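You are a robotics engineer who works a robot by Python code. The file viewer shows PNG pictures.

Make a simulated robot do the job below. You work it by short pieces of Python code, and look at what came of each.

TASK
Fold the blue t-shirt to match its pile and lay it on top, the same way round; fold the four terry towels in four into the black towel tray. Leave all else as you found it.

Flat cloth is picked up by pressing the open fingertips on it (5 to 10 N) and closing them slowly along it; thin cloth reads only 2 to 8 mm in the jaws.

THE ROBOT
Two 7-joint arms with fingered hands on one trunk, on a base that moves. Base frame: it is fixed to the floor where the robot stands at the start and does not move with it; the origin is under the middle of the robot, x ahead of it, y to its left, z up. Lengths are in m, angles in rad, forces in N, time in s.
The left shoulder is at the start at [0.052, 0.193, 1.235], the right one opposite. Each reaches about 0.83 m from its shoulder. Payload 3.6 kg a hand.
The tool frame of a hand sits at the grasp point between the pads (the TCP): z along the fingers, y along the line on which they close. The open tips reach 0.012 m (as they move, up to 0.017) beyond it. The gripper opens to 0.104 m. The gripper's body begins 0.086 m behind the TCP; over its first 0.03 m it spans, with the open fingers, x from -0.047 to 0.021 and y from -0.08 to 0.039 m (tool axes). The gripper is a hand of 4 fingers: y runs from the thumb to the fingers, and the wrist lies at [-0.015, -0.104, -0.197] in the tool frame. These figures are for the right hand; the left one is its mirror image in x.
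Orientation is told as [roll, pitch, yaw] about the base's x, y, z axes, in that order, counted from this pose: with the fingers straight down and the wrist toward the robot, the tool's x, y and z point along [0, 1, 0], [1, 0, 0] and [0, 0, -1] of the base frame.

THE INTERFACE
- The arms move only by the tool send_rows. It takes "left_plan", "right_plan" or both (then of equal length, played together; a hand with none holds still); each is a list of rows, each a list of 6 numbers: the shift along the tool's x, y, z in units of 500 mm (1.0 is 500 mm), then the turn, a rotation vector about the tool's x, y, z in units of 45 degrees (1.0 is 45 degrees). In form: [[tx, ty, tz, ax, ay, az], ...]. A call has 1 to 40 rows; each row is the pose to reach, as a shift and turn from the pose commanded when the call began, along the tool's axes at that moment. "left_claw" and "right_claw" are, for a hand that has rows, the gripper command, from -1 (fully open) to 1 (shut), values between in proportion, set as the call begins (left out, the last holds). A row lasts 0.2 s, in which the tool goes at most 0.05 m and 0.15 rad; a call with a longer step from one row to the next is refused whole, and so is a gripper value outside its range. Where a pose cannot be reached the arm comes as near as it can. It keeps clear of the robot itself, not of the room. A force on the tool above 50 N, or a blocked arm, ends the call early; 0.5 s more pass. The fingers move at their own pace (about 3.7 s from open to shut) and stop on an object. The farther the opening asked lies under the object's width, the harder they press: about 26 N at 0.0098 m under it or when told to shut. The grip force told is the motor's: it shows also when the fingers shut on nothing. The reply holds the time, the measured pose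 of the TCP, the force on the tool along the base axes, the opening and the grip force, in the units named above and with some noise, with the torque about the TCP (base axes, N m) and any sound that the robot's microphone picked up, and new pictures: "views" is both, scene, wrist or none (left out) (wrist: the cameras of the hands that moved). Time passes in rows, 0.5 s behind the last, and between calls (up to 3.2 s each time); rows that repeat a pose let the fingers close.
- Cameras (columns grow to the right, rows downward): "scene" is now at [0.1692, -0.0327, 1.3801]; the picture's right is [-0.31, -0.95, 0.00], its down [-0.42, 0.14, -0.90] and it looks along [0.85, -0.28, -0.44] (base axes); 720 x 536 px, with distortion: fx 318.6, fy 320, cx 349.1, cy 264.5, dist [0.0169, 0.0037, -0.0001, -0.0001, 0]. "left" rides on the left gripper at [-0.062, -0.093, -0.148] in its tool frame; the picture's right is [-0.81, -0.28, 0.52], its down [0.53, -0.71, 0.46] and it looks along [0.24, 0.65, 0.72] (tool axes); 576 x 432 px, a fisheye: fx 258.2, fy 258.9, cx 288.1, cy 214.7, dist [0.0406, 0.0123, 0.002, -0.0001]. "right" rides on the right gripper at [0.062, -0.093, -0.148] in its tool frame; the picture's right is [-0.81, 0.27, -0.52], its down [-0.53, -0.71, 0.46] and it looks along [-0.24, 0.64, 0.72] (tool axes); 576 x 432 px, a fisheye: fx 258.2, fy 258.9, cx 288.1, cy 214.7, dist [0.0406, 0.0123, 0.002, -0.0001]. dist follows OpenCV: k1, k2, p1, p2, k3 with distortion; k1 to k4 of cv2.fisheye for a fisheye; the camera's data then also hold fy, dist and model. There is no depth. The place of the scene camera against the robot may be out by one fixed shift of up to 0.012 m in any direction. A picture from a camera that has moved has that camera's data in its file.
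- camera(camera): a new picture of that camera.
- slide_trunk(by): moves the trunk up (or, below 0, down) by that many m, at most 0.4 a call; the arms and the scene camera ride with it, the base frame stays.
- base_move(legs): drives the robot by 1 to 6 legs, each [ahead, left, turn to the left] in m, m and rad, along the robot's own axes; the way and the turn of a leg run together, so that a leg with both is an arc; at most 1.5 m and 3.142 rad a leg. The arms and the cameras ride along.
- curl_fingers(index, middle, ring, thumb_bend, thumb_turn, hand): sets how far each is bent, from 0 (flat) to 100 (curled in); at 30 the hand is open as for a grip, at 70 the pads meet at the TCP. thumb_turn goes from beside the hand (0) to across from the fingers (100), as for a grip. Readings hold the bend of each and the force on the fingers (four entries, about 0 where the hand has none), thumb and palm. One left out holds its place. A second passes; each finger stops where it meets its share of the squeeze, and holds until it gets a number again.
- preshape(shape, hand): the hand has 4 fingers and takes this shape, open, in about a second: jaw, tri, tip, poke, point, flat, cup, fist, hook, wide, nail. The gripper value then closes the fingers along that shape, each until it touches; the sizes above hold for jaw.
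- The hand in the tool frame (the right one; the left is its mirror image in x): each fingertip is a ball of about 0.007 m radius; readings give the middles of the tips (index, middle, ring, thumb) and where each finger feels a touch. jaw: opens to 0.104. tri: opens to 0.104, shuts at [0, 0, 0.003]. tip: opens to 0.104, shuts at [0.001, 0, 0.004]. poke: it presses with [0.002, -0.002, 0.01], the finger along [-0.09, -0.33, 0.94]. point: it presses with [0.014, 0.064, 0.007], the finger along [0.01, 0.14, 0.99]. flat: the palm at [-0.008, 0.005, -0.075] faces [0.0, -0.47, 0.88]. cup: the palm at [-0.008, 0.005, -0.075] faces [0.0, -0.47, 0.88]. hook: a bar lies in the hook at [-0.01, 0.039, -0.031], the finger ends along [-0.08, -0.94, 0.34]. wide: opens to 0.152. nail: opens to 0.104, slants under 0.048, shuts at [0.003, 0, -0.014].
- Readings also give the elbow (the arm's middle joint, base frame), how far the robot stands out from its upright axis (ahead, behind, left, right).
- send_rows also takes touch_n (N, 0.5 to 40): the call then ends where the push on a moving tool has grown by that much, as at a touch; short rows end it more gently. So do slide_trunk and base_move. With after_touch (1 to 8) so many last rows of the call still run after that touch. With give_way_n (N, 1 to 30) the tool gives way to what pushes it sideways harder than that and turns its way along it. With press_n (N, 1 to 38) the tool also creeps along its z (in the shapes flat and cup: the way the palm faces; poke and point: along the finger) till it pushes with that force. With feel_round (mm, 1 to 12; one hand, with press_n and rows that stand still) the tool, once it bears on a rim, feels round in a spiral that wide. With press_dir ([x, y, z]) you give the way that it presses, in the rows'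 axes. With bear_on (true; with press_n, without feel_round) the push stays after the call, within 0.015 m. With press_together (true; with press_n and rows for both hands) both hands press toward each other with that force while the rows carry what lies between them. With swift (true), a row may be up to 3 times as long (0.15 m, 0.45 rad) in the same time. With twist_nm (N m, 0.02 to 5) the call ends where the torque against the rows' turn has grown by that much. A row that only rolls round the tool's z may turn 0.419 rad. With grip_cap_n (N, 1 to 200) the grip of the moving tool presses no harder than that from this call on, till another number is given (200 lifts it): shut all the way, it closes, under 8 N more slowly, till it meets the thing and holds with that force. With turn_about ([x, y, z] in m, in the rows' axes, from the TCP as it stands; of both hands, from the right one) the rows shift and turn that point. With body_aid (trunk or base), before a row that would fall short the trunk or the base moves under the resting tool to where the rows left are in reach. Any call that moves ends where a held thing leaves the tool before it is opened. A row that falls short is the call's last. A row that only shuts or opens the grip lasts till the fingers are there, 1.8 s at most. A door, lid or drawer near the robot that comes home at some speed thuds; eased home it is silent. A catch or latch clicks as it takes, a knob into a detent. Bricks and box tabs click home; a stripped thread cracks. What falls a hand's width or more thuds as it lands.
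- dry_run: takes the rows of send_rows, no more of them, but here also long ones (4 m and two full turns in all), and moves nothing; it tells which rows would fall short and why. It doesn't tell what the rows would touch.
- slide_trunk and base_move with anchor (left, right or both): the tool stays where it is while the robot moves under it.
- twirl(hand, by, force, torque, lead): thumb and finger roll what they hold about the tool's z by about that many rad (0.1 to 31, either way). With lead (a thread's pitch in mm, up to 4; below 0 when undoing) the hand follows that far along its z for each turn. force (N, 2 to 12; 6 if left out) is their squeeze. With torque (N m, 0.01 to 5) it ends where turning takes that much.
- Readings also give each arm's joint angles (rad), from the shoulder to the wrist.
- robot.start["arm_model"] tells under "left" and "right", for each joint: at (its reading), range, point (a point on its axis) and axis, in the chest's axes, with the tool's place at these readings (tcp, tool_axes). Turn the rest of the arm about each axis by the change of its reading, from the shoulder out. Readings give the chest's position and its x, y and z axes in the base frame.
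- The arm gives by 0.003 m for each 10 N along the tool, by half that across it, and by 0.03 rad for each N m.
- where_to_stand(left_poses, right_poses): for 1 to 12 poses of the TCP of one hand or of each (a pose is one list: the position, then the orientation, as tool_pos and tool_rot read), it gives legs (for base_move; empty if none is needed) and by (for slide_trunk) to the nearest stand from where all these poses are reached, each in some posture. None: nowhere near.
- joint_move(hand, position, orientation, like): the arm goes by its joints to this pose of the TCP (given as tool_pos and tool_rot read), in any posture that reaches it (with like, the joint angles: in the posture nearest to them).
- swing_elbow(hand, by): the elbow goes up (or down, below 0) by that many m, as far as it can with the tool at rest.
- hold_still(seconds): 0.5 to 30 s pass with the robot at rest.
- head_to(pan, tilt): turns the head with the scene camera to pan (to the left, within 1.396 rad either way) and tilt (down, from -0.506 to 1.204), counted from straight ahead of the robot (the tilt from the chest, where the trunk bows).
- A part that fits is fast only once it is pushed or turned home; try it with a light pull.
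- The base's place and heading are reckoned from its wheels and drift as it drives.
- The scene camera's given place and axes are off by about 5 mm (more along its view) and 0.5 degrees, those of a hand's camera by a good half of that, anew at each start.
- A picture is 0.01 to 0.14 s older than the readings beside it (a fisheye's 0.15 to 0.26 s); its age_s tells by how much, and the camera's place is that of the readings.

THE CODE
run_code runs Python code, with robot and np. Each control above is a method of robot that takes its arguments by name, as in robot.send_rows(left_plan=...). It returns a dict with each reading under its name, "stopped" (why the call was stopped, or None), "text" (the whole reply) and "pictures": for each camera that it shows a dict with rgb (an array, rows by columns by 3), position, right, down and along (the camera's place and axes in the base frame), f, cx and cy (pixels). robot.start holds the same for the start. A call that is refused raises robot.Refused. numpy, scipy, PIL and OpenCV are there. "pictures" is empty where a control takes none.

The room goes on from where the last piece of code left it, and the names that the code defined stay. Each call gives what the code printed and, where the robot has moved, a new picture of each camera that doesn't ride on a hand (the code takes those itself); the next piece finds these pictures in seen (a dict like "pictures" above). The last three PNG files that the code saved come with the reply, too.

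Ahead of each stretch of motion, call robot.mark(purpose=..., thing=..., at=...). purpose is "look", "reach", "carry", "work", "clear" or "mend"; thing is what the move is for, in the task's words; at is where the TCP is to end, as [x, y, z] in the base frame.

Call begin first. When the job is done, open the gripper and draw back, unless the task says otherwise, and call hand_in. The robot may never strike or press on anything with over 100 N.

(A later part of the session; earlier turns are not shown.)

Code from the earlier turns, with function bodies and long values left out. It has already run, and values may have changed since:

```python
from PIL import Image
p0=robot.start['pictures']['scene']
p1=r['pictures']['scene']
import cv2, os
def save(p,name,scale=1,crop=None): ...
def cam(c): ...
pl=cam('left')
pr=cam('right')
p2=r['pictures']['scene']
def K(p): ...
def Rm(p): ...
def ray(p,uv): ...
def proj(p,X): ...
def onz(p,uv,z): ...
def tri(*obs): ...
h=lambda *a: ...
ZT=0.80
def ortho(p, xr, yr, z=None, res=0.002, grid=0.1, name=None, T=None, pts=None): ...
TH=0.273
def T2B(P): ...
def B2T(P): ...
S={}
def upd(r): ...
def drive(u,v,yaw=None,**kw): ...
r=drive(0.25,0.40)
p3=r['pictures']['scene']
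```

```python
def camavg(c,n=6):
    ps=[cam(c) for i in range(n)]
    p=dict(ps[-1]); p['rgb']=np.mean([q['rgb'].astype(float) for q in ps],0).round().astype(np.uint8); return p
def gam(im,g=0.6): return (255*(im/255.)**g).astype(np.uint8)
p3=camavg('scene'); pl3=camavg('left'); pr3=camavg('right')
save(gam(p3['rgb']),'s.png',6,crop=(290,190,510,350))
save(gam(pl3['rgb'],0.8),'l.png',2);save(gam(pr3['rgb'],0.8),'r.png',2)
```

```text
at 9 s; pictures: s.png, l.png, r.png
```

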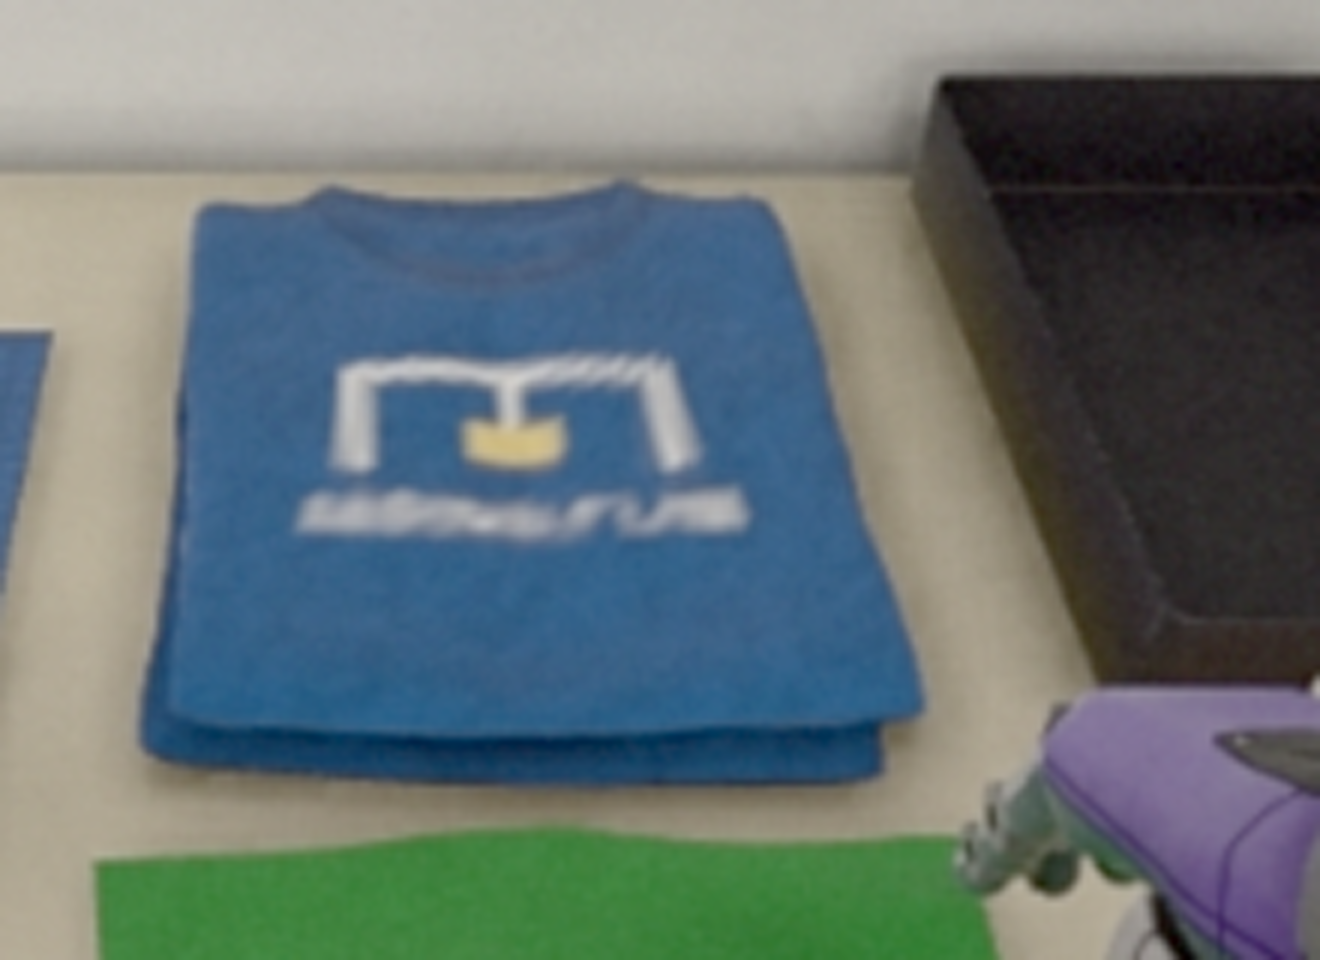

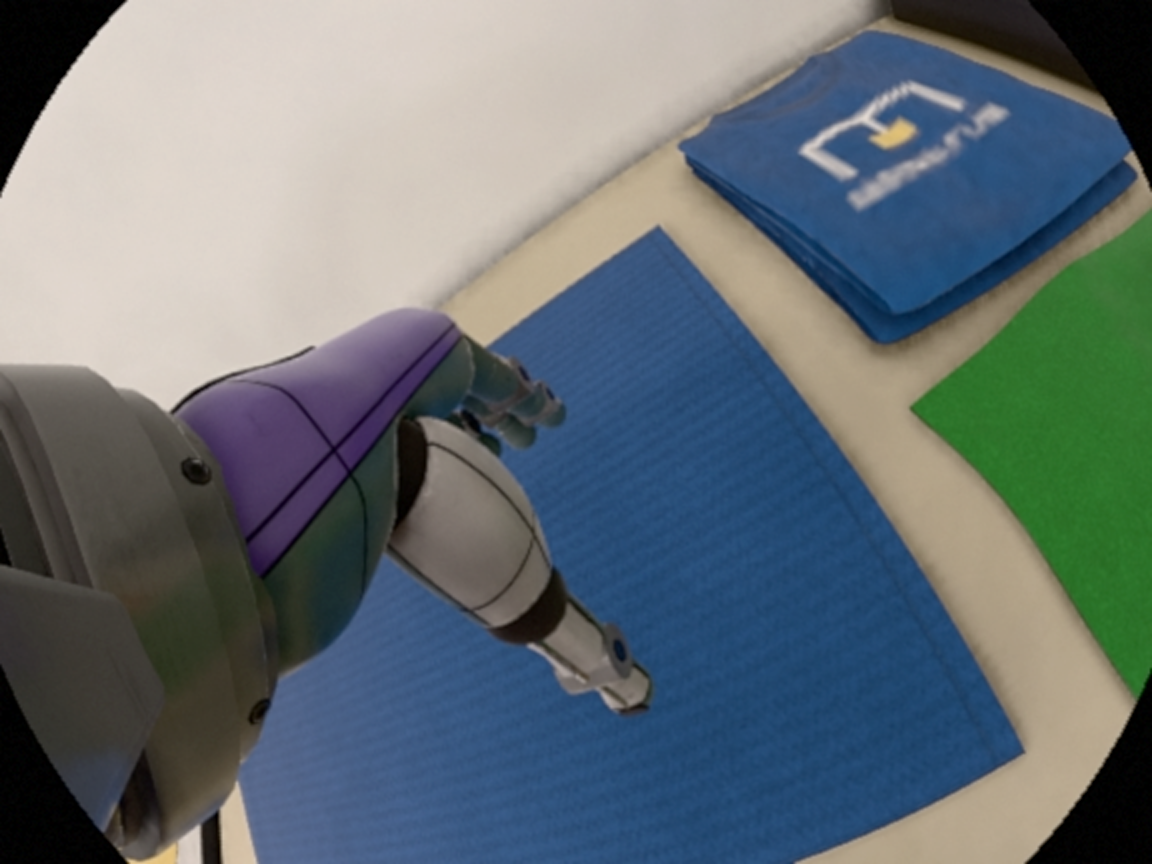

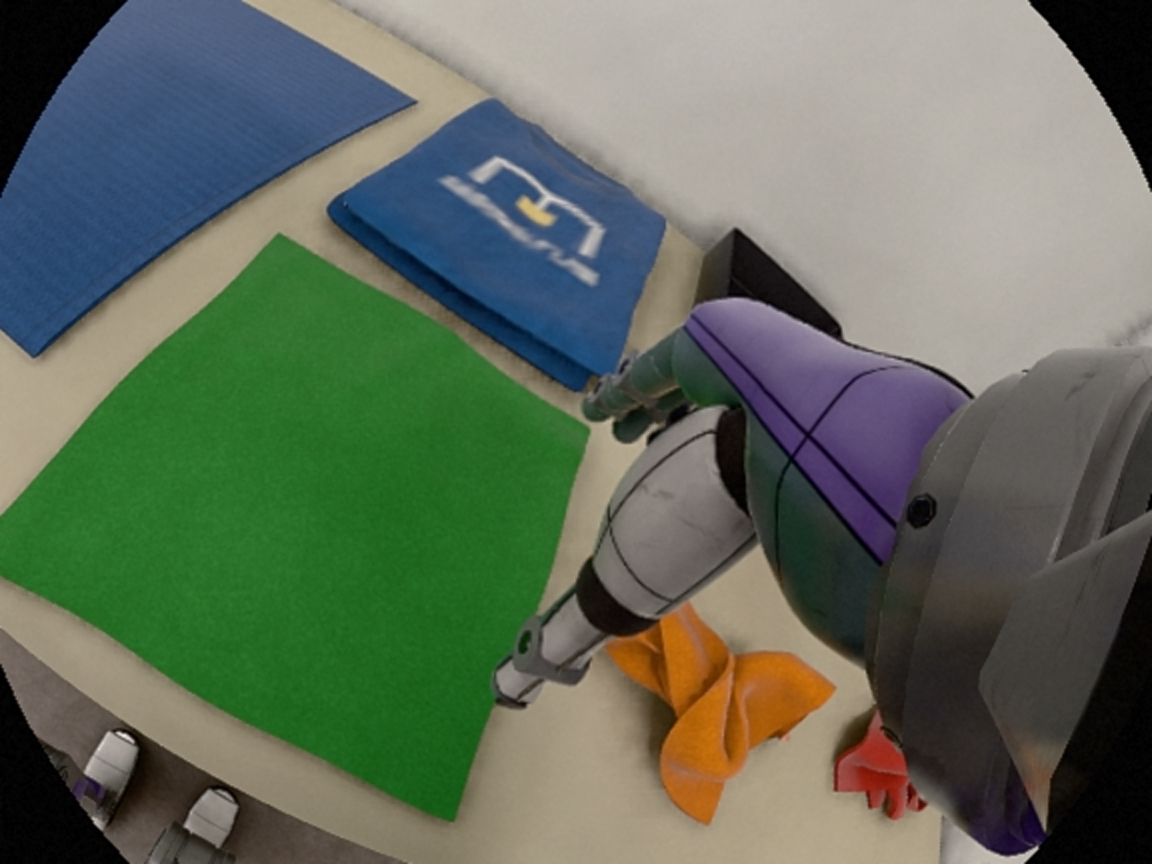

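```python
def triT(*o):
    X,e=tri(*o); return B2T(X),e
c6=lambda x,y:np.array([290+(x+0.5)/6-0.5,190+(y+0.5)/6-0.5])
h=lambda x,y:np.array([(x+0.5)/2-0.5,(y+0.5)/2-0.5])
print('shirt far hem',triT((p3,h(597,491)),(pl3,h(660,226)),(pr3,h(417,101))))
print('shirt near hem',triT((p3,h(523,868)),(pl3,h(1025,751)),(pr3,h(35,357))))
print('green FL',triT((p3,h(611,667)),(pl3,h(910,408)),(pr3,h(279,233))))
print('green NR',triT((p3,h(1017,1022)),(pr3,h(455,822))))
print('pile top FL',triT((p3,c6(200,207)),(pl3,h(679,146)),(pr3,h(493,99))))
print('pile top FR',triT((p3,c6(768,202)),(pl3,h(872,30)),(pr3,h(666,221))))
print('pile top NL',triT((p3,c6(172,715)),(pl3,h(897,313)),(pr3,h(343,200))))
print('pile top NR',triT((p3,c6(924,712)),(pl3,h(1133,150))))
print('pile low NL',triT((p3,c6(145,750)),(pl3,h(880,343)),(pr3,h(328,211))))
print('pile low NR',triT((p3,c6(884,772)),(pl3,h(1136,178)),(pr3,h(580,391))))
print('logo',triT((p3,c6(515,443)),(pl3,h(893,135)),(pr3,h(536,211))))
print('tray FL top',triT((p3,c6(943,77)),(pr3,h(736,228))))
save(gam(pl3['rgb']),'l.png',5,crop=(325,0,576,190))
ortho(p3,(0.8,1.3),(0.1,0.6),z=0.83,T=T2B,name='o.png',res=0.0006,grid=0.05);
```

```text
shirt far hem (array([1.1258, 0.5377, 0.7975]), [[0.4, 1.4], [-1.3, -0.8], [0.3, -0.3]])
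shirt near hem (array([0.6231, 0.5351, 0.8033]), [[-0.2, 2.2], [0.1, -3.0], [-0.8, -1.5]])
green FL (array([0.8188, 0.4844, 0.8023]), [[0.4, 2.5], [-1.3, -2.6], [-0.1, -1.4]])
green NR (array([0.526 , 0.1799, 0.8202]), [[-1.0, 0.2], [1.2, 0.3]])
pile top FL (array([1.187 , 0.4687, 0.8279]), [[1.0, 1.3], [-1.3, -0.1], [0.3, -0.8]])
pile top FR (array([1.1864, 0.1941, 0.8314]), [[1.0, 1.5], [-1.0, 0.0], [0.3, -1.2]])
pile top NL (array([0.8642, 0.4584, 0.8284]), [[0.7, 2.1], [-1.4, -1.2], [0.3, -1.5]])
pile top NR (array([0.8725, 0.1886, 0.82  ]), [[-0.3, 2.7], [-1.6, -3.5]])
pile low NL (array([0.868 , 0.4712, 0.8047]), [[0.2, 2.0], [-1.1, -1.7], [0.3, -1.0]])
pile low NR (array([0.8564, 0.2034, 0.8065]), [[-0.0, 2.6], [-1.1, -1.9], [0.8, -1.0]])
logo (array([1.0153, 0.3275, 0.827 ]), [[0.4, 1.5], [-1.1, -0.7], [0.4, -0.7]])
tray FL top (array([1.2797, 0.0949, 0.8505]), [[0.3, -0.1], [-0.3, -0.1]])
at 9 s; pictures: l.png, o.png
```

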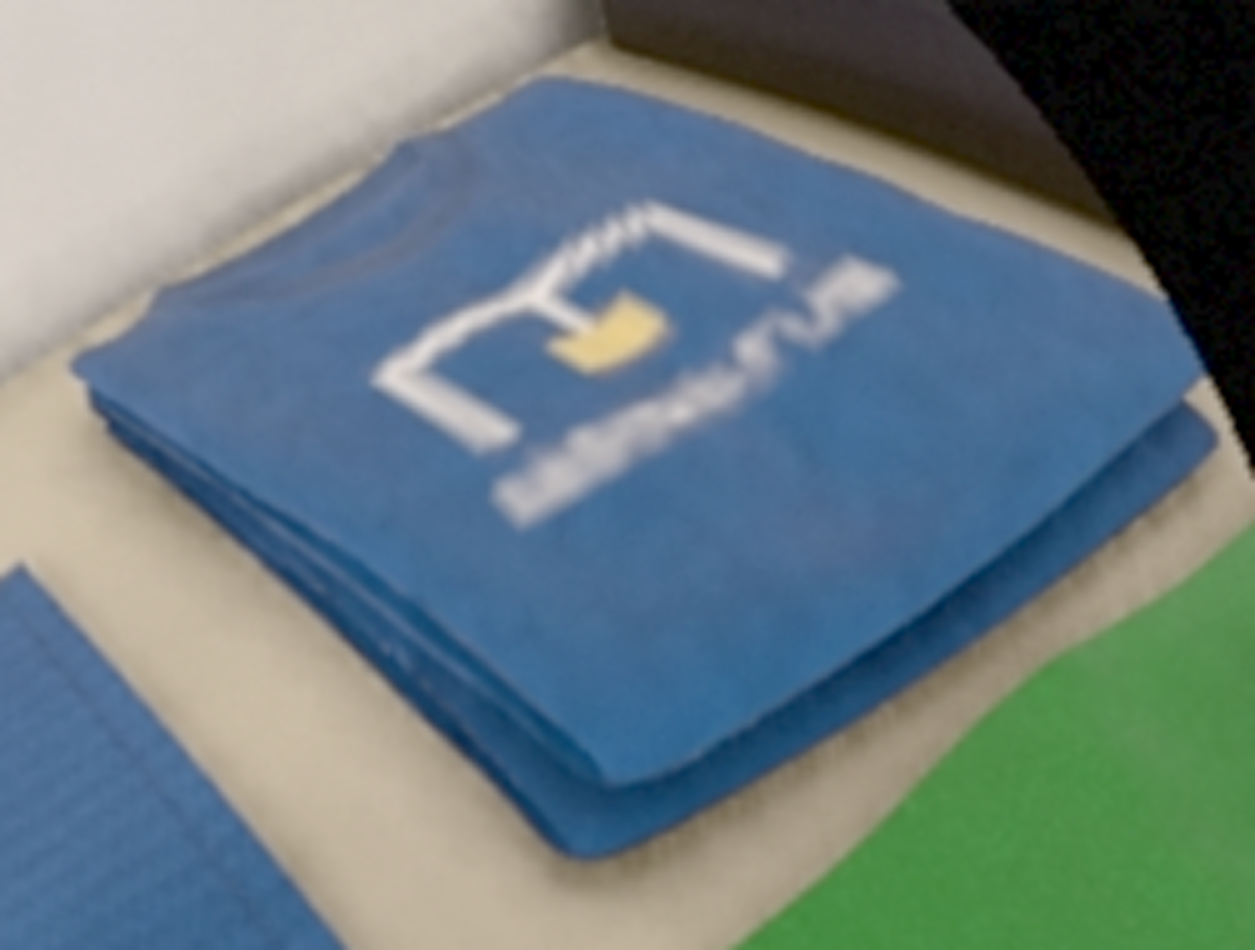

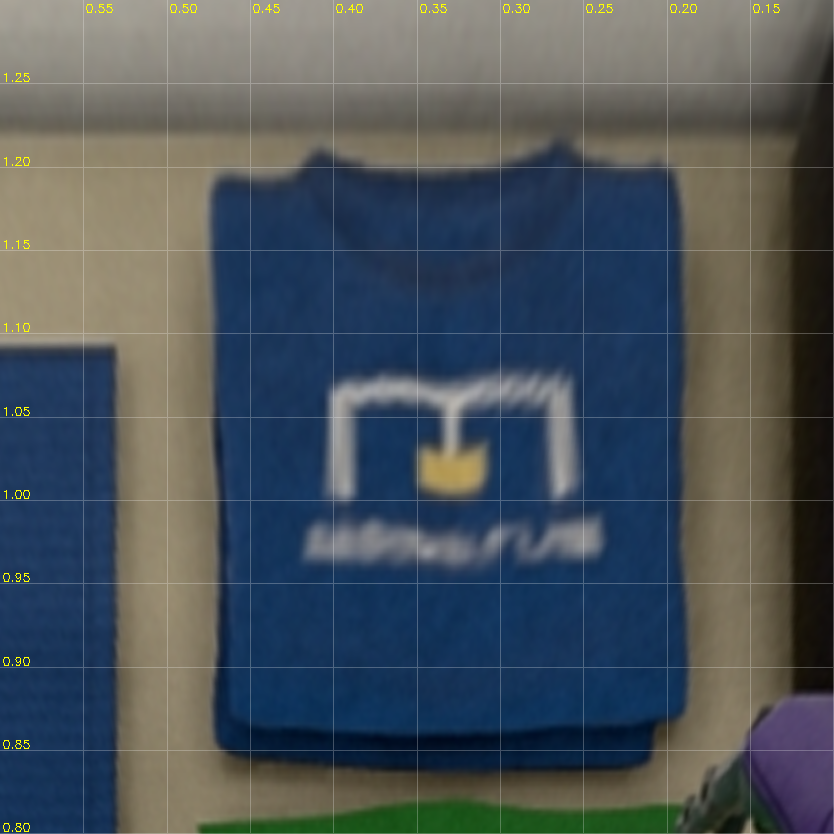

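```python
from scipy.spatial.transform import Rotation as Rot, Slerp
R0=np.array([[0,1,0],[1,0,0],[0,0,-1.]]).T
def rpy2R(rpy): return Rot.from_euler('xyz',rpy).as_matrix()@R0
def R2rpy(R): return Rot.from_matrix(R@R0.T).as_euler('xyz')
x,y,hd=S['robot x, y, heading']
def loc(a,l,z): return [x+a*np.cos(hd)-l*np.sin(hd), y+a*np.sin(hd)+l*np.cos(hd), z]
for a in (0.6,0.65,0.7,0.75,0.8,0.85,0.9):
    w=robot.where_to_stand(left_poses=[loc(a,0.2,0.812)+[0,0,hd]])
    print(a,w['legs'],w['by'])
P=np.array(S['left_tool_pos']);R=rpy2R(S['left_tool_rot'])
for a in (0.7,0.75,0.8,0.85):
    d=R.T@(np.array(loc(a,0.2,0.812))-P)/0.5
    print(a,robot.dry_run(left_plan=[list(d)+[0,0,0]])['text'])
```

```text
0.6 [] -0.1
0.65 [] -0.1
0.7 [[0.075, 0.0, 0.0]] -0.1
0.75 [[0.075, 0.0, 0.0]] -0.2
0.8 [[0.225, 0.0, 0.0]] 0.0
0.85 [[0.225, 0.0, 0.0]] -0.1
0.9 [[0.225, 0.15, 0.0], [0.0, 0.0, -0.262]] -0.1
0.7 every row is in reach
left fingertips at the last pose, as now bent (base frame): [[0.811, 0.844, 0.809], [0.807, 0.861, 0.808], [0.803, 0.877, 0.812], [0.697, 0.817, 0.81]]
0.75 left hand would fall short: row 1 (row 1: the arm is stretched; short by 0.034 m and 0.0 rad; the last pose is in reach with the trunk moved by -0.05 m; with body_aid the robot looks for a place from which the rows are in reach)
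left fingertips at the last pose, as now bent (base frame): [[0.859, 0.858, 0.809], [0.855, 0.875, 0.808], [0.851, 0.891, 0.812], [0.745, 0.831, 0.81]]
0.8 left hand would fall short: row 1 (row 1: the arm is stretched; short by 0.083 m and 0.0 rad; the last pose is in reach with the trunk moved by -0.2 m; with body_aid the robot looks for a place from which the rows are in reach)
left fingertips at the last pose, as now bent (base frame): [[0.907, 0.872, 0.809], [0.903, 0.889, 0.808], [0.899, 0.905, 0.812], [0.793, 0.845, 0.81]]
0.85 left hand would fall short: row 1 (row 1: the arm is stretched; short by 0.13 m and 0.0 rad; no clear posture reaches the last pose from here; it does with the base 0.1 m ahead and 0.0 to the left and the trunk moved by -0.3; with body_aid the robot looks for a place from which the rows are in reach)
left fingertips at the last pose, as now bent (base frame): [[0.955, 0.886, 0.809], [0.951, 0.903, 0.808], [0.947, 0.919, 0.812], [0.841, 0.859, 0.81]]
at 9 s; pictures: scene
```

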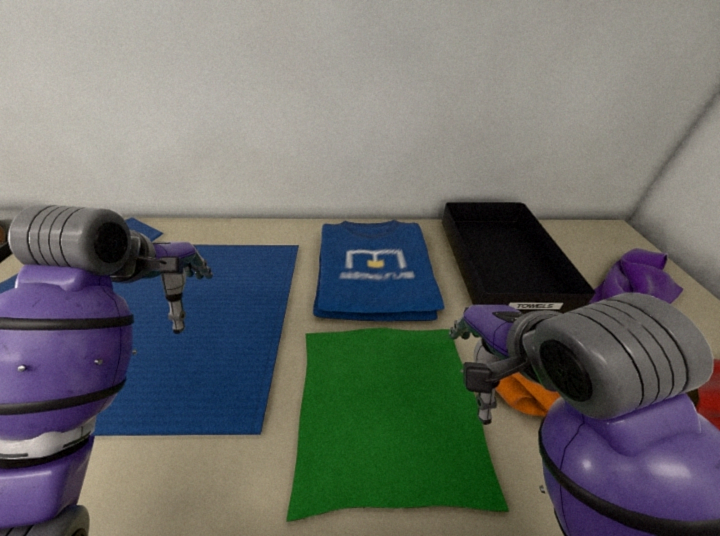

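```python
from scipy.interpolate import CubicSpline, PchipInterpolator
Rz=lambda a: Rot.from_euler('z',a).as_matrix()
def ori(yaw=0,pitch=0,roll=0):
    # orientation in table frame; pitch<0: fingers point ahead
    return rpy2R([roll,pitch,yaw])
def poseT(hand):
    return B2T(np.array(S[hand+'_tool_pos'])), Rz(-TH)@rpy2R(S[hand+'_tool_rot'])
def dense(keys,n=400):
    # keys: list of (pos,R); smooth curve through them, parameter = key index
    m=len(keys); t=np.arange(m); tt=np.linspace(0,m-1,n)
    P=np.array([k[0] for k in keys],float)
    Pi=PchipInterpolator(t,P)(tt) if m>2 else P[0]+(P[1]-P[0])*tt[:,None]
    Ri=Slerp(t,Rot.from_matrix([k[1] for k in keys]))(tt)
    return Pi,Ri
def mkpaths(L=None,R=None,step=0.04,astep=0.12,ease=True,start=None):
    out={}; D={}
    for hand,keys in (('left',L),('right',R)):
        if keys is None: continue
        cur=poseT(hand) if start is None else start[hand]
        ks=[cur]
        for k in keys:
            if isinstance(k,tuple) and len(k)==2: ks.append((np.array(k[0],float),k[1]))
            else: ks.append((np.array(k,float),ks[-1][1]))
        D[hand]=dense(ks)
    cost=np.zeros(399)
    for Pi,Ri in D.values():
        cost=np.maximum(cost,np.linalg.norm(np.diff(Pi,axis=0),axis=1)/step)
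        cost=np.maximum(cost,(Ri[:-1].inv()*Ri[1:]).magnitude()/astep)
    cs=np.r_[0,np.cumsum(cost+1e-9)]; tot=cs[-1]
    n=max(1,int(np.ceil(tot)))
    w=np.ones(n)
    if ease and n>=2: w=np.r_[0.5,np.ones(max(0,n-1)),0.5]
    s=np.cumsum(w)/w.sum()*tot
    idx=np.interp(s,cs,np.arange(400))
    for hand,(Pi,Ri) in D.items():
        P=np.stack([np.interp(idx,np.arange(400),Pi[:,j]) for j in range(3)],1)
        Rr=Slerp(np.arange(400),Ri)(np.clip(idx,0,399)).as_matrix()
        out[hand]=list(zip(P,Rr))
    return out
def torows(hand,path,base=None):
    P0,Rc=poseT(hand) if base is None else base
    return [list(map(float,np.r_[Rc.T@(P-P0)/0.5,Rot.from_matrix(Rc.T@Rr).as_rotvec()/(np.pi/4)])) for P,Rr in path]
def claw(w): return float(np.clip(1-2*w/0.104,-1,1))
def brief(r=None):
    if r is not None: print('stopped:',r['stopped'],'| t',S['time_s'], '|', [l for l in r['text'].split('\n') if ':' not in l or 'sound' in l or 'short' in l or 'heard' in l][:4])
    for hd_ in ('left','right'):
        P,Rr=poseT(hd_)
        print(' ',hd_,'T',np.round(P,4),'rpy',np.round(R2rpy(Rr),2),'F',S[hd_+'_force'],'w',S[hd_+'_width'],'g',S[hd_+'_gripper_force'],'ff',S[hd_+'_finger forces'])
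def play(paths,lw=None,rw=None,hold=0,quiet=False,**kw):
    n=len(next(iter(paths.values())))
    paths={k:v+[v[-1]]*hold for k,v in paths.items()}; n+=hold
    nch=int(np.ceil(n/40)); b=np.linspace(0,n,nch+1).round().astype(int)
    for i in range(nch):
        a={}
        for hand,p in paths.items():
            a[hand+'_plan']=torows(hand,p[b[i]:b[i+1]])
        if i==0:
            if lw is not None and 'left' in paths: a['left_claw']=claw(lw)
            if rw is not None and 'right' in paths: a['right_claw']=claw(rw)
        r=upd(robot.send_rows(**a,**kw))
        if r['stopped']: break
    if not quiet: brief(r)
    return r
def go(L=None,R=None,step=0.04,astep=0.12,ease=True,**kw):
    return play(mkpaths(L,R,step,astep,ease),**kw)
def dry(L=None,R=None,step=0.04,astep=0.12,show=True):
    paths=mkpaths(L,R,step,astep)
    a={}
    for hand,p in paths.items():
        if len(p)>40: p=[p[i] for i in np.linspace(0,len(p)-1,40).round().astype(int)]
        a[hand+'_plan']=torows(hand,p)
    t=robot.dry_run(**a)['text']
    t='\n'.join(l for l in t.split('\n') if 'fingertips' not in l)
    if show: print(len(p),'rows:',t)
    return t
def mark(purpose,thing,atT): robot.mark(purpose=purpose,thing=thing,at=[float(a) for a in T2B(atT)])
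bu,bv=B2T([x,y,0])[:2]
for ub in (0.2,0.25):
    o=np.array([bu-ub,bv-0.82,0])
    for pit in (0,0.3):
        print(ub,pit)
        dry(L=[(o+[0.535,1.07,0.83],ori()),o+[0.6,1.07,0.98],o+[0.8,1.07,1.0],(o+[0.92,1.07,0.84],ori(0,pit))],
        R=[(o+[0.645,0.56,0.83],ori()),o+[0.67,0.56,0.89],o+[0.77,0.56,0.9],(o+[0.82,0.56,0.84],ori(0,pit))])
```

```text
0.2 0
22 rows: every row is in reach
0.2 0.3
22 rows: left hand would fall short: row 20, 21, 22 (row 20: the arm is stretched; short by 0.01 m and 0.017 rad; the last pose is in reach with the trunk moved by -0.15 m; with body_aid the robot looks for a place from which the rows are in reach)
0.25 0
23 rows: left hand would fall short: row 9, 10, 11, 12, 13 (row 9: joint 4 at its end (1 is at the shoulder); short by 0.035 m and 0.0 rad; another posture of the arm reaches the last pose; with body_aid the robot looks for a place from which the rows are in reach)
0.25 0.3
23 rows: left hand would fall short: row 9, 10, 11, 12, 13, 23 (row 9: joint 4 at its end (1 is at the shoulder); short by 0.035 m and 0.0 rad; the last pose is in reach with the trunk moved by -0.15 m; with body_aid the robot looks for a place from which the rows are in reach)
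at 9 s; pictures: scene
```

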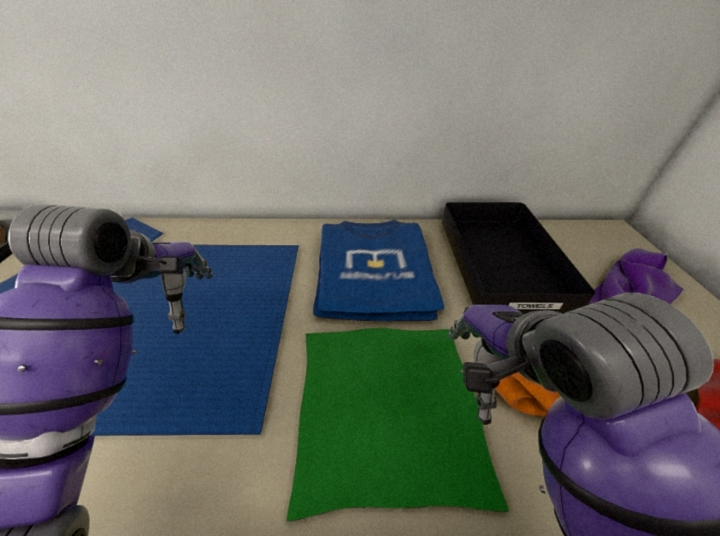

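```python
mark("reach","the blue t-shirt",[0.745,1.09,0.954])
upd(robot.head_to(pan=0.0,tilt=0.92))
r=drive(0.215,0.83)
brief(r)
p4=camavg('scene',4);pl4=camavg('left',4);pr4=camavg('right',4)
ortho(p4,(0.4,1.35),(0.1,1.5),T=T2B,name='o.png',res=0.0012);
save(pl4,'l.png',2);save(pr4,'r.png',2)
```

```text
leg [-0.035  0.437 -0.01 ] stopped None now T [0.217  0.8221] 0.26
stopped: None | t 15.0 | []
  left T [0.7437 1.0786 0.9541] rpy [-0.   -0.   -0.01] F [-0.2, -0.1, 0.3] w 0.1037 g 0.0 ff [0.0, 0.1, 0.0, 0.1, 0.0, 0.0]
  right T [0.6013 0.6594 0.96  ] rpy [-0.    0.   -0.01] F [0.1, 0.1, -0.2] w 0.1037 g 0.0 ff [0.0, 0.1, 0.0, 0.0, 0.0, 0.0]
at 15 s; pictures: scene, o.png, l.png, r.png
```

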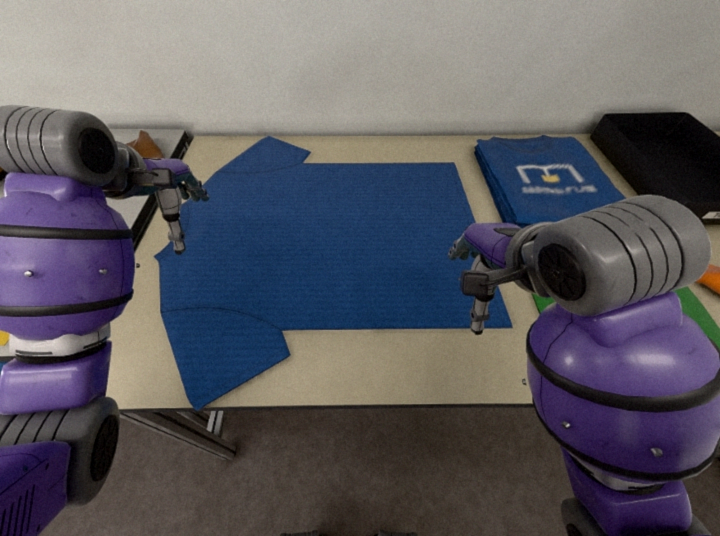

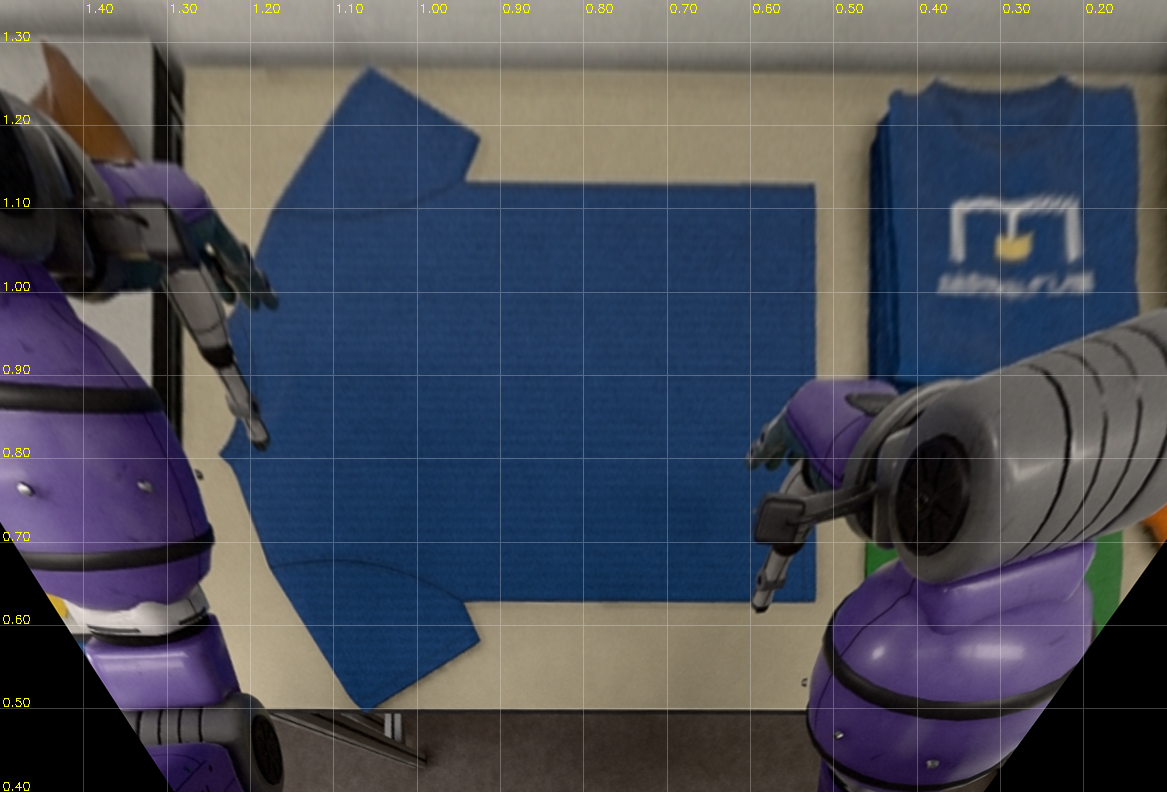

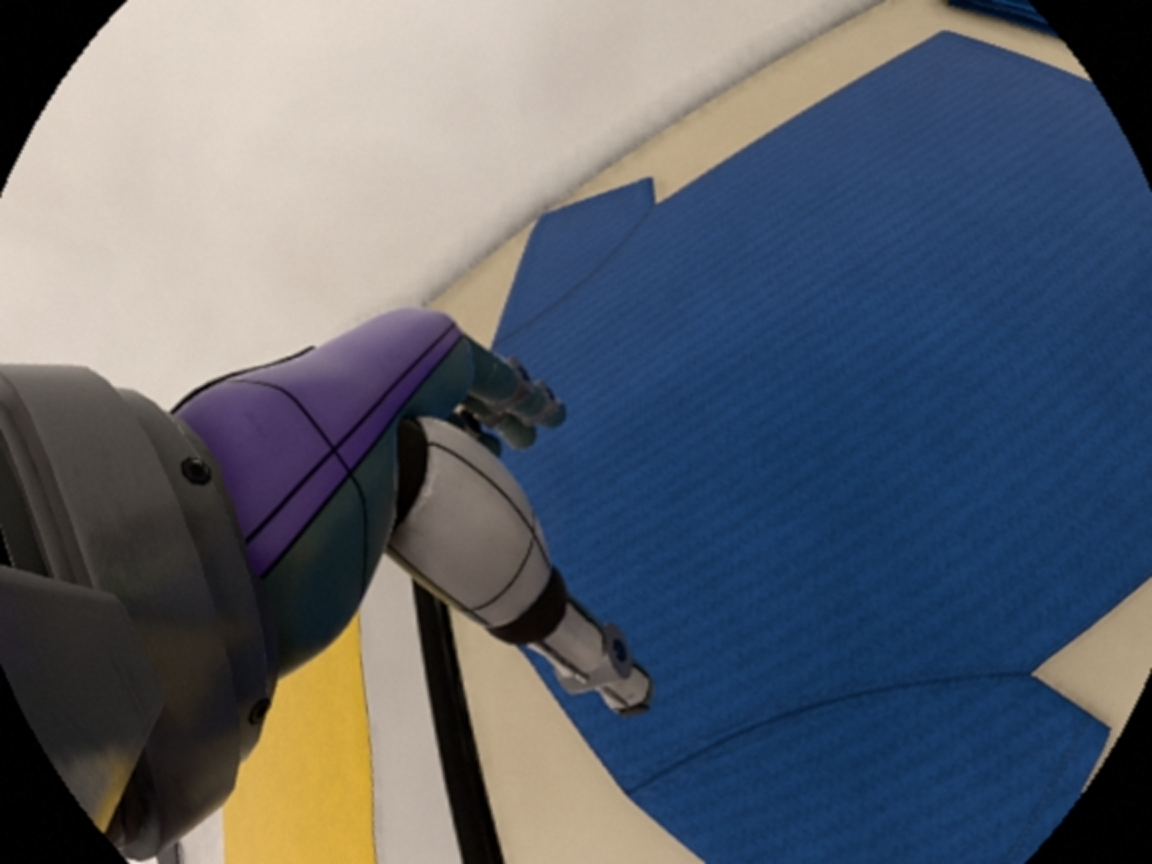

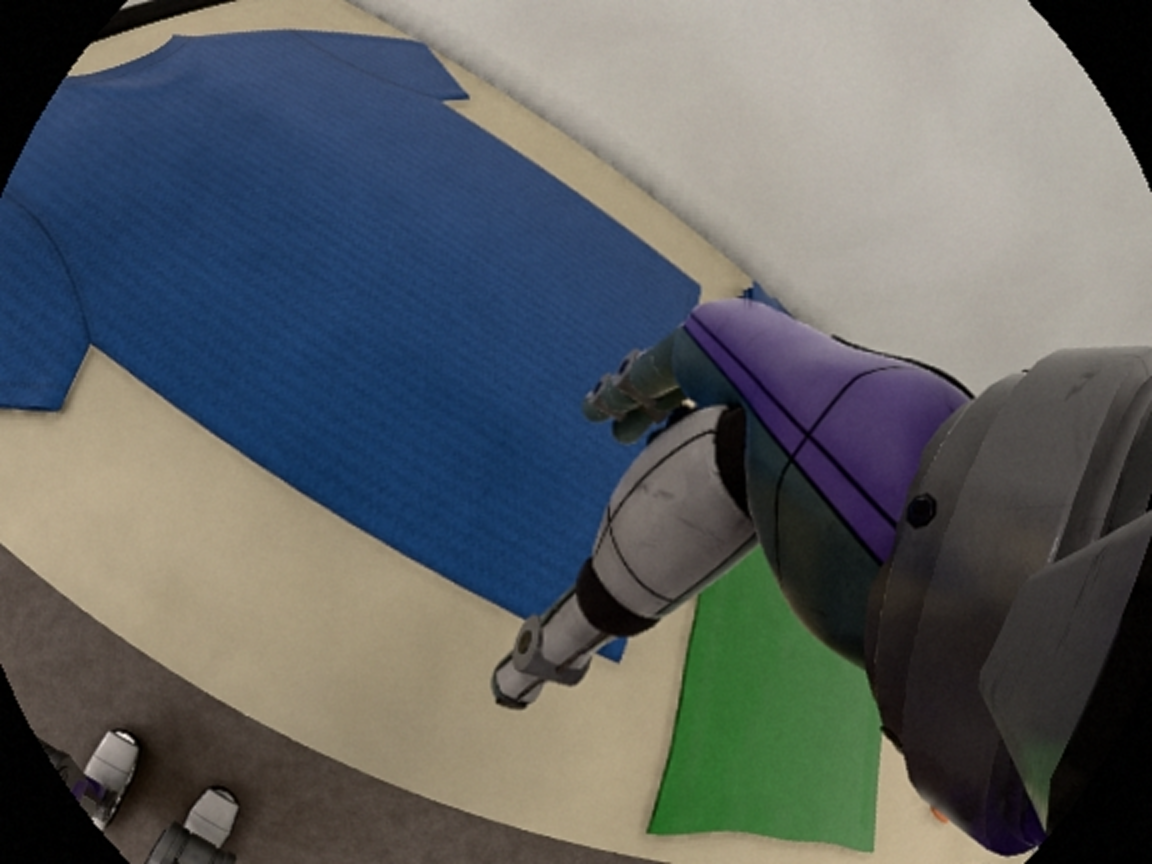

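```python
def tipsB(hand,St=None):
    St=S if St is None else St
    return np.array(St[hand+'_tool_pos'])+np.array(St[hand+'_fingertips'])@rpy2R(St[hand+'_tool_rot']).T
def crop_ov(p,center,half=20,sc=10,pts=(),rad=None,g=0.7):
    cx,cy=int(round(center[0])),int(round(center[1]))
    im=cv2.copyMakeBorder(p['rgb'],half,half,half,half,cv2.BORDER_CONSTANT)[cy:cy+2*half,cx:cx+2*half]
    im=gam(cv2.resize(im,None,fx=sc,fy=sc,interpolation=cv2.INTER_CUBIC),g)
    for X in pts:
        uv=proj(p,X)[0]; q=((uv-[cx-half,cy-half])+0.5)*sc-0.5
        rr=3 if rad is None else int(rad/np.linalg.norm(X-p['position'])*p['f']*sc)
        cv2.circle(im,(int(q[0]),int(q[1])),rr,(255,255,0),1)
    return im
S4=dict(S)
tl,tr=tipsB('left'),tipsB('right')
row1=[crop_ov(p4,proj(p4,t[i])[0],20,8,t,0.007) for t in (tl,tr) for i in (1,3)]
row2=[crop_ov(p,proj(p,t[i])[0],40,4,t,0.007) for p,t in ((pl4,tl),(pr4,tr)) for i in (1,3)]
Image.fromarray(np.vstack([np.hstack(row1),np.hstack(row2)])).save('c.png')
print('far hem',triT((p4,(454.5,162)),(pl4,h(944,30)),(pr4,h(700,286))))
print('near armpit',triT((p4,(282,330)),(pl4,h(1033,676)),(pr4,h(91,345))))
print('far armpit',triT((p4,(303,163)),(pl4,h(656,203)),(pr4,h(443,101))))
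print('far cuff',triT((p4,(310,151)),(pl4,h(652,177)),(pr4,h(470,98))))
print('near cuff',triT((p4,(290,355)),(pl4,h(1111,728)),(pr4,h(61,411))))
print('near hem',triT((p4,(512,327)),(pr4,h(621,662))))
```

```text
far hem (array([1.1216, 0.5215, 0.8001]), [[0.2, 1.6], [-0.6, 0.1], [0.9, -1.0]])
near armpit (array([0.6209, 0.9415, 0.8035]), [[0.2, 2.9], [0.0, -3.8], [-0.9, -2.7]])
far armpit (array([1.1359, 0.9411, 0.7941]), [[0.6, 0.7], [-0.7, -0.3], [-0.1, -0.4]])
far cuff (array([1.1831, 0.9233, 0.7977]), [[0.8, 1.6], [-1.2, -0.4], [0.3, -0.7]])
near cuff (array([0.5757, 0.922 , 0.8039]), [[0.6, 2.2], [-0.2, -2.6], [-1.1, -2.4]])
near hem (array([0.606 , 0.55  , 0.8434]), [[-1.6, 0.9], [2.3, -0.2]])
at 15 s; pictures: c.png
```

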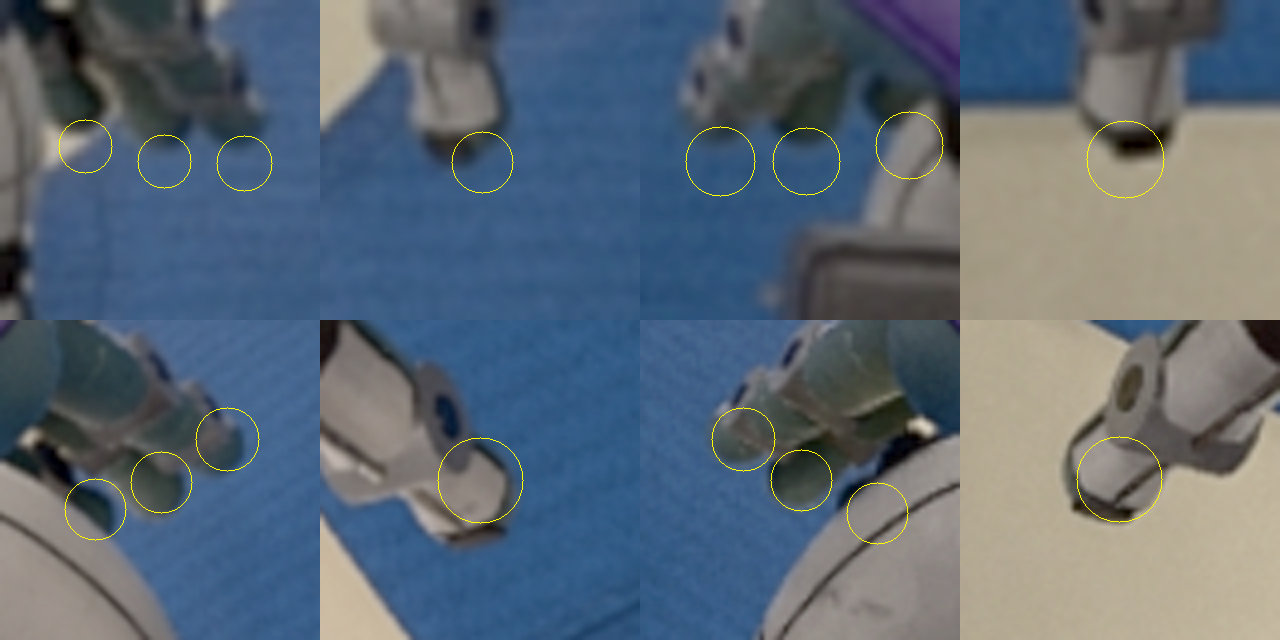

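```python
from scipy.optimize import least_squares
def raw(p): return p.get('raw',p)
def corr(p,c):
    p=raw(p); q=dict(p); q['raw']=p
    R=Rm(p); R2=R@Rot.from_rotvec(c[3:6]).as_matrix()
    q['position']=p['position']+R@c[:3]
    if len(c)>6: q['position']=q['position']+Rz(p['hd'])@c[6:9]
    q['right'],q['down'],q['along']=R2.T
    return q
for p,n,hd_ in ((p0,'scene',0.002),(p1,'scene',0.002),(p2,'scene',0.002),(p3,'scene',0.283),(p4,'scene',0.26),(pl,'left',0),(pl3,'left',0),(pl4,'left',0),(pr,'right',0),(pr3,'right',0),(pr4,'right',0)):
    p['name']=n;p['hd']=hd_
OBS=[ # (on table?, observations)
(1,[(p4,(454.5,162)),(pl4,h(944,30)),(pr4,h(700,286))]),
(1,[(p4,(282,330)),(pl4,h(1033,676)),(pr4,h(91,345))]),
(1,[(p4,(303,163)),(pl4,h(656,203)),(pr4,h(443,101))]),
(1,[(p4,(310,151)),(pl4,h(652,177)),(pr4,h(470,98))]),
(1,[(p4,(290,355)),(pl4,h(1111,728)),(pr4,h(61,411))]),
(1,[(p4,(512,327)),(pr4,h(621,662))]),
(1,[(p3,h(597,491)),(pl3,h(660,226)),(pr3,h(417,101))]),
(1,[(p3,h(523,868)),(pl3,h(1025,751)),(pr3,h(35,357))]),
(1,[(p3,h(611,667)),(pl3,h(910,408)),(pr3,h(279,233))]),
(1,[(p3,h(1017,1022)),(pr3,h(455,822))]),
(0,[(p3,c6(515,443)),(pl3,h(893,135)),(pr3,h(536,211))]),
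(0,[(p3,c6(943,77)),(pr3,h(736,228))]),
(1,[(p1,h(603,810)),(pl,h(660,749))]),
(1,[(p1,h(798,806)),(pl,h(844,476)),(pr,h(213,205))]),
(1,[(p1,h(891,626)),(pl,h(658,220)),(pr,h(422,100)),(p0,(197,360))]),
(1,[(p1,h(1088,519)),(pl,h(660,45)),(pr,h(639,119)),(p0,(271,270))]),
(0,[(p1,h(1102,621)),(pl,h(772,69)),(pr,h(613,172)),(p0,(287,310))]),
(1,[(p1,h(348,680)),(pl,h(304,846)),(p2,(361,307))]),
]
KN=[(p4,tl[1],proj(p4,tl[1])[0]+[-0.5,-5.4]),(p4,tl[0],proj(p4,tl[0])[0]+[-1.1,-5.6]),(p4,tr[0],proj(p4,tr[0])[0]+[-0.6,-7]),(p4,tr[1],proj(p4,tr[1])[0]+[0.2,-6.4]),
    (pl4,tl[1],proj(pl4,tl[1])[0]+[-1.5,0.7]),(pr4,tr[1],proj(pr4,tr[1])[0]+[0,0])]
def bundle(zfix=None):
    X0=[tri(*o)[0] for f,o in OBS]
    def unpack(x): return {'scene':x[:9],'left':x[9:15],'right':x[15:21]},x[21],x[22:].reshape(-1,3)
    def res(x):
        C,zt,Xs=unpack(x); r=[]
        for (f,o),X in zip(OBS,Xs):
            for p,uv in o: r+=list((proj(corr(p,C[p['name']]),X)[0]-uv)/0.7)
            if f: r.append((X[2]-zt-0.002)/0.002)
        for p,X,uv in KN: r+=list((proj(corr(p,C[p['name']]),X)[0]-uv)/1.0)
        r+=list(C['scene']/np.array([.005,.005,.008,.009,.009,.009,.007,.007,.007]))
        for n in ('left','right'): r+=list(C[n]/np.array([.003,.003,.004,.005,.005,.005]))
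        if zfix: r.append((zt-zfix)/0.001)
        return np.array(r)
    s=least_squares(res,np.r_[np.zeros(21),0.8,np.ravel(X0)])
    C,zt,Xs=unpack(s.x); print('rms',np.sqrt(np.mean(s.fun**2)),'zt',zt,C)
    return C,zt,Xs
CAL,zt,Xs=bundle()
print(B2T(Xs))
def cam(c):
    p=robot.camera(camera=c)['pictures'][c]; p['name']=c; p['hd']=S['robot x, y, heading'][2]
    return corr(p,CAL[c])
def camavg(c,n=4):
    ps=[cam(c) for i in range(n)]
    p=ps[-1]; p['rgb']=np.mean([q['rgb'].astype(float) for q in ps],0).round().astype(np.uint8); p['raw']['rgb']=p['rgb']; return p
p4c=corr(p4,CAL['scene'])
ortho(p4c,(0.45,1.3),(0.4,1.35),z=zt+0.002,T=T2B,name='o.png',res=0.0009,grid=0.05);
```

```text
rms 0.43690070584160073 zt 0.7982357064648288 {'scene': array([-0.0009,  0.0057,  0.0038,  0.002 ,  0.001 , -0.0012, -0.0053, -0.001 , -0.0008]), 'left': array([ 0.0009, -0.001 ,  0.001 , -0.0021,  0.0021,  0.0032]), 'right': array([-0.    ,  0.0006, -0.0017,  0.0014, -0.0016, -0.0048])}
[[ 1.1144  0.5245  0.8003]
 [ 0.6176  0.9416  0.7993]
 [ 1.1203  0.9401  0.7993]
 [ 1.1693  0.9228  0.8006]
 [ 0.5723  0.9216  0.7999]
 [ 0.6195  0.525   0.8002]
 [ 1.1136  0.5362  0.8007]
 [ 0.62    0.5351  0.7999]
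 [ 0.8153  0.4841  0.8007]
 [ 0.5234  0.1726  0.8007]
 [ 1.0087  0.3288  0.8276]
 [ 1.2368  0.1082  0.8665]
 [ 0.5259  0.1841  0.7995]
 [ 0.571  -0.0041  0.8012]
 [ 0.8756 -0.1017  0.8012]
 [ 1.2478 -0.4403  0.7991]
 [ 0.9499 -0.3789  0.8023]
 [ 0.6229  0.5464  0.8008]]
at 15 s; pictures: o.png
```

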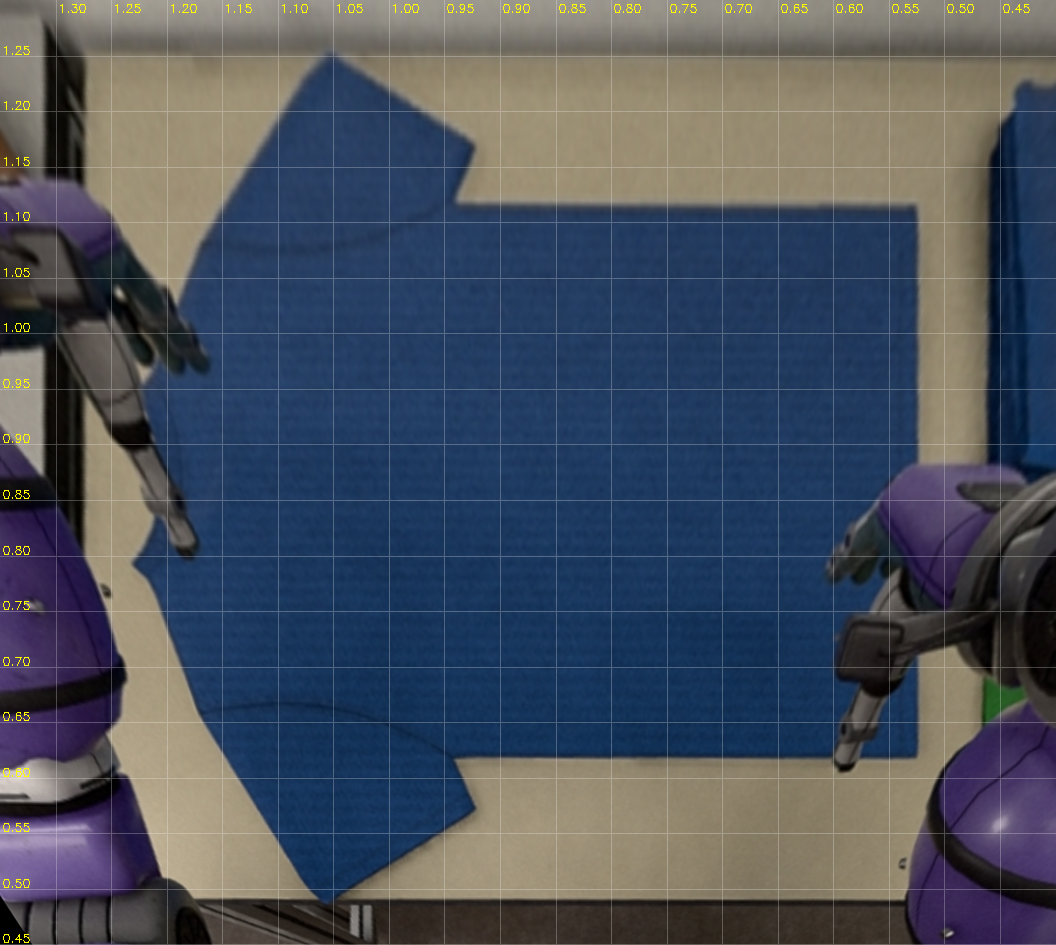

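```python
ZT=0.799
def look(name='v.png',sc=1.0,g=0.85):
    global PS,PL,PR
    PS=camavg('scene',3);PL=camavg('left',2);PR=camavg('right',2)
    save(gam(np.hstack([PL['rgb'],PR['rgb']]),g),name,sc*1.25)
L=[([0.56,1.055,0.89],ori()),([0.532,1.05,0.832],ori())]
R=[([0.645,0.57,0.89],ori()),([0.652,0.557,0.832],ori())]
dry(L,R)
mark("reach","near sleeve and hem corner of the blue t-shirt",[0.532,1.05,0.832])
r=go(L,R,step=0.03,lw=0.04,rw=0.04)
print(S['left_fingertips'],S['right_fingertips'])
look()
```

```text
8 rows: every row is in reach
stopped: None | t 17.5 | []
  left T [0.5314 1.0501 0.8323] rpy [-0.  0.  0.] F [-0.2, -0.1, 0.1] w 0.0418 g 0.1 ff [0.0, 0.0, 0.0, 0.0, 0.0, 0.0]
  right T [0.6517 0.5564 0.8317] rpy [ 0.  0. -0.] F [0.1, 0.1, -0.1] w 0.0392 g 0.1 ff [0.0, 0.0, 0.1, 0.0, 0.1, 0.0]
[[-0.0057, 0.0274, 0.0038], [0.0113, 0.0268, 0.0038], [0.0266, 0.0286, -0.0001], [-0.0004, -0.0282, 0.0021]] [[0.0057, 0.0266, 0.004], [-0.0113, 0.0266, 0.004], [-0.0268, 0.0287, 0.0003], [0.0011, -0.0274, 0.0027]]
at 17 s; pictures: scene, v.png
```

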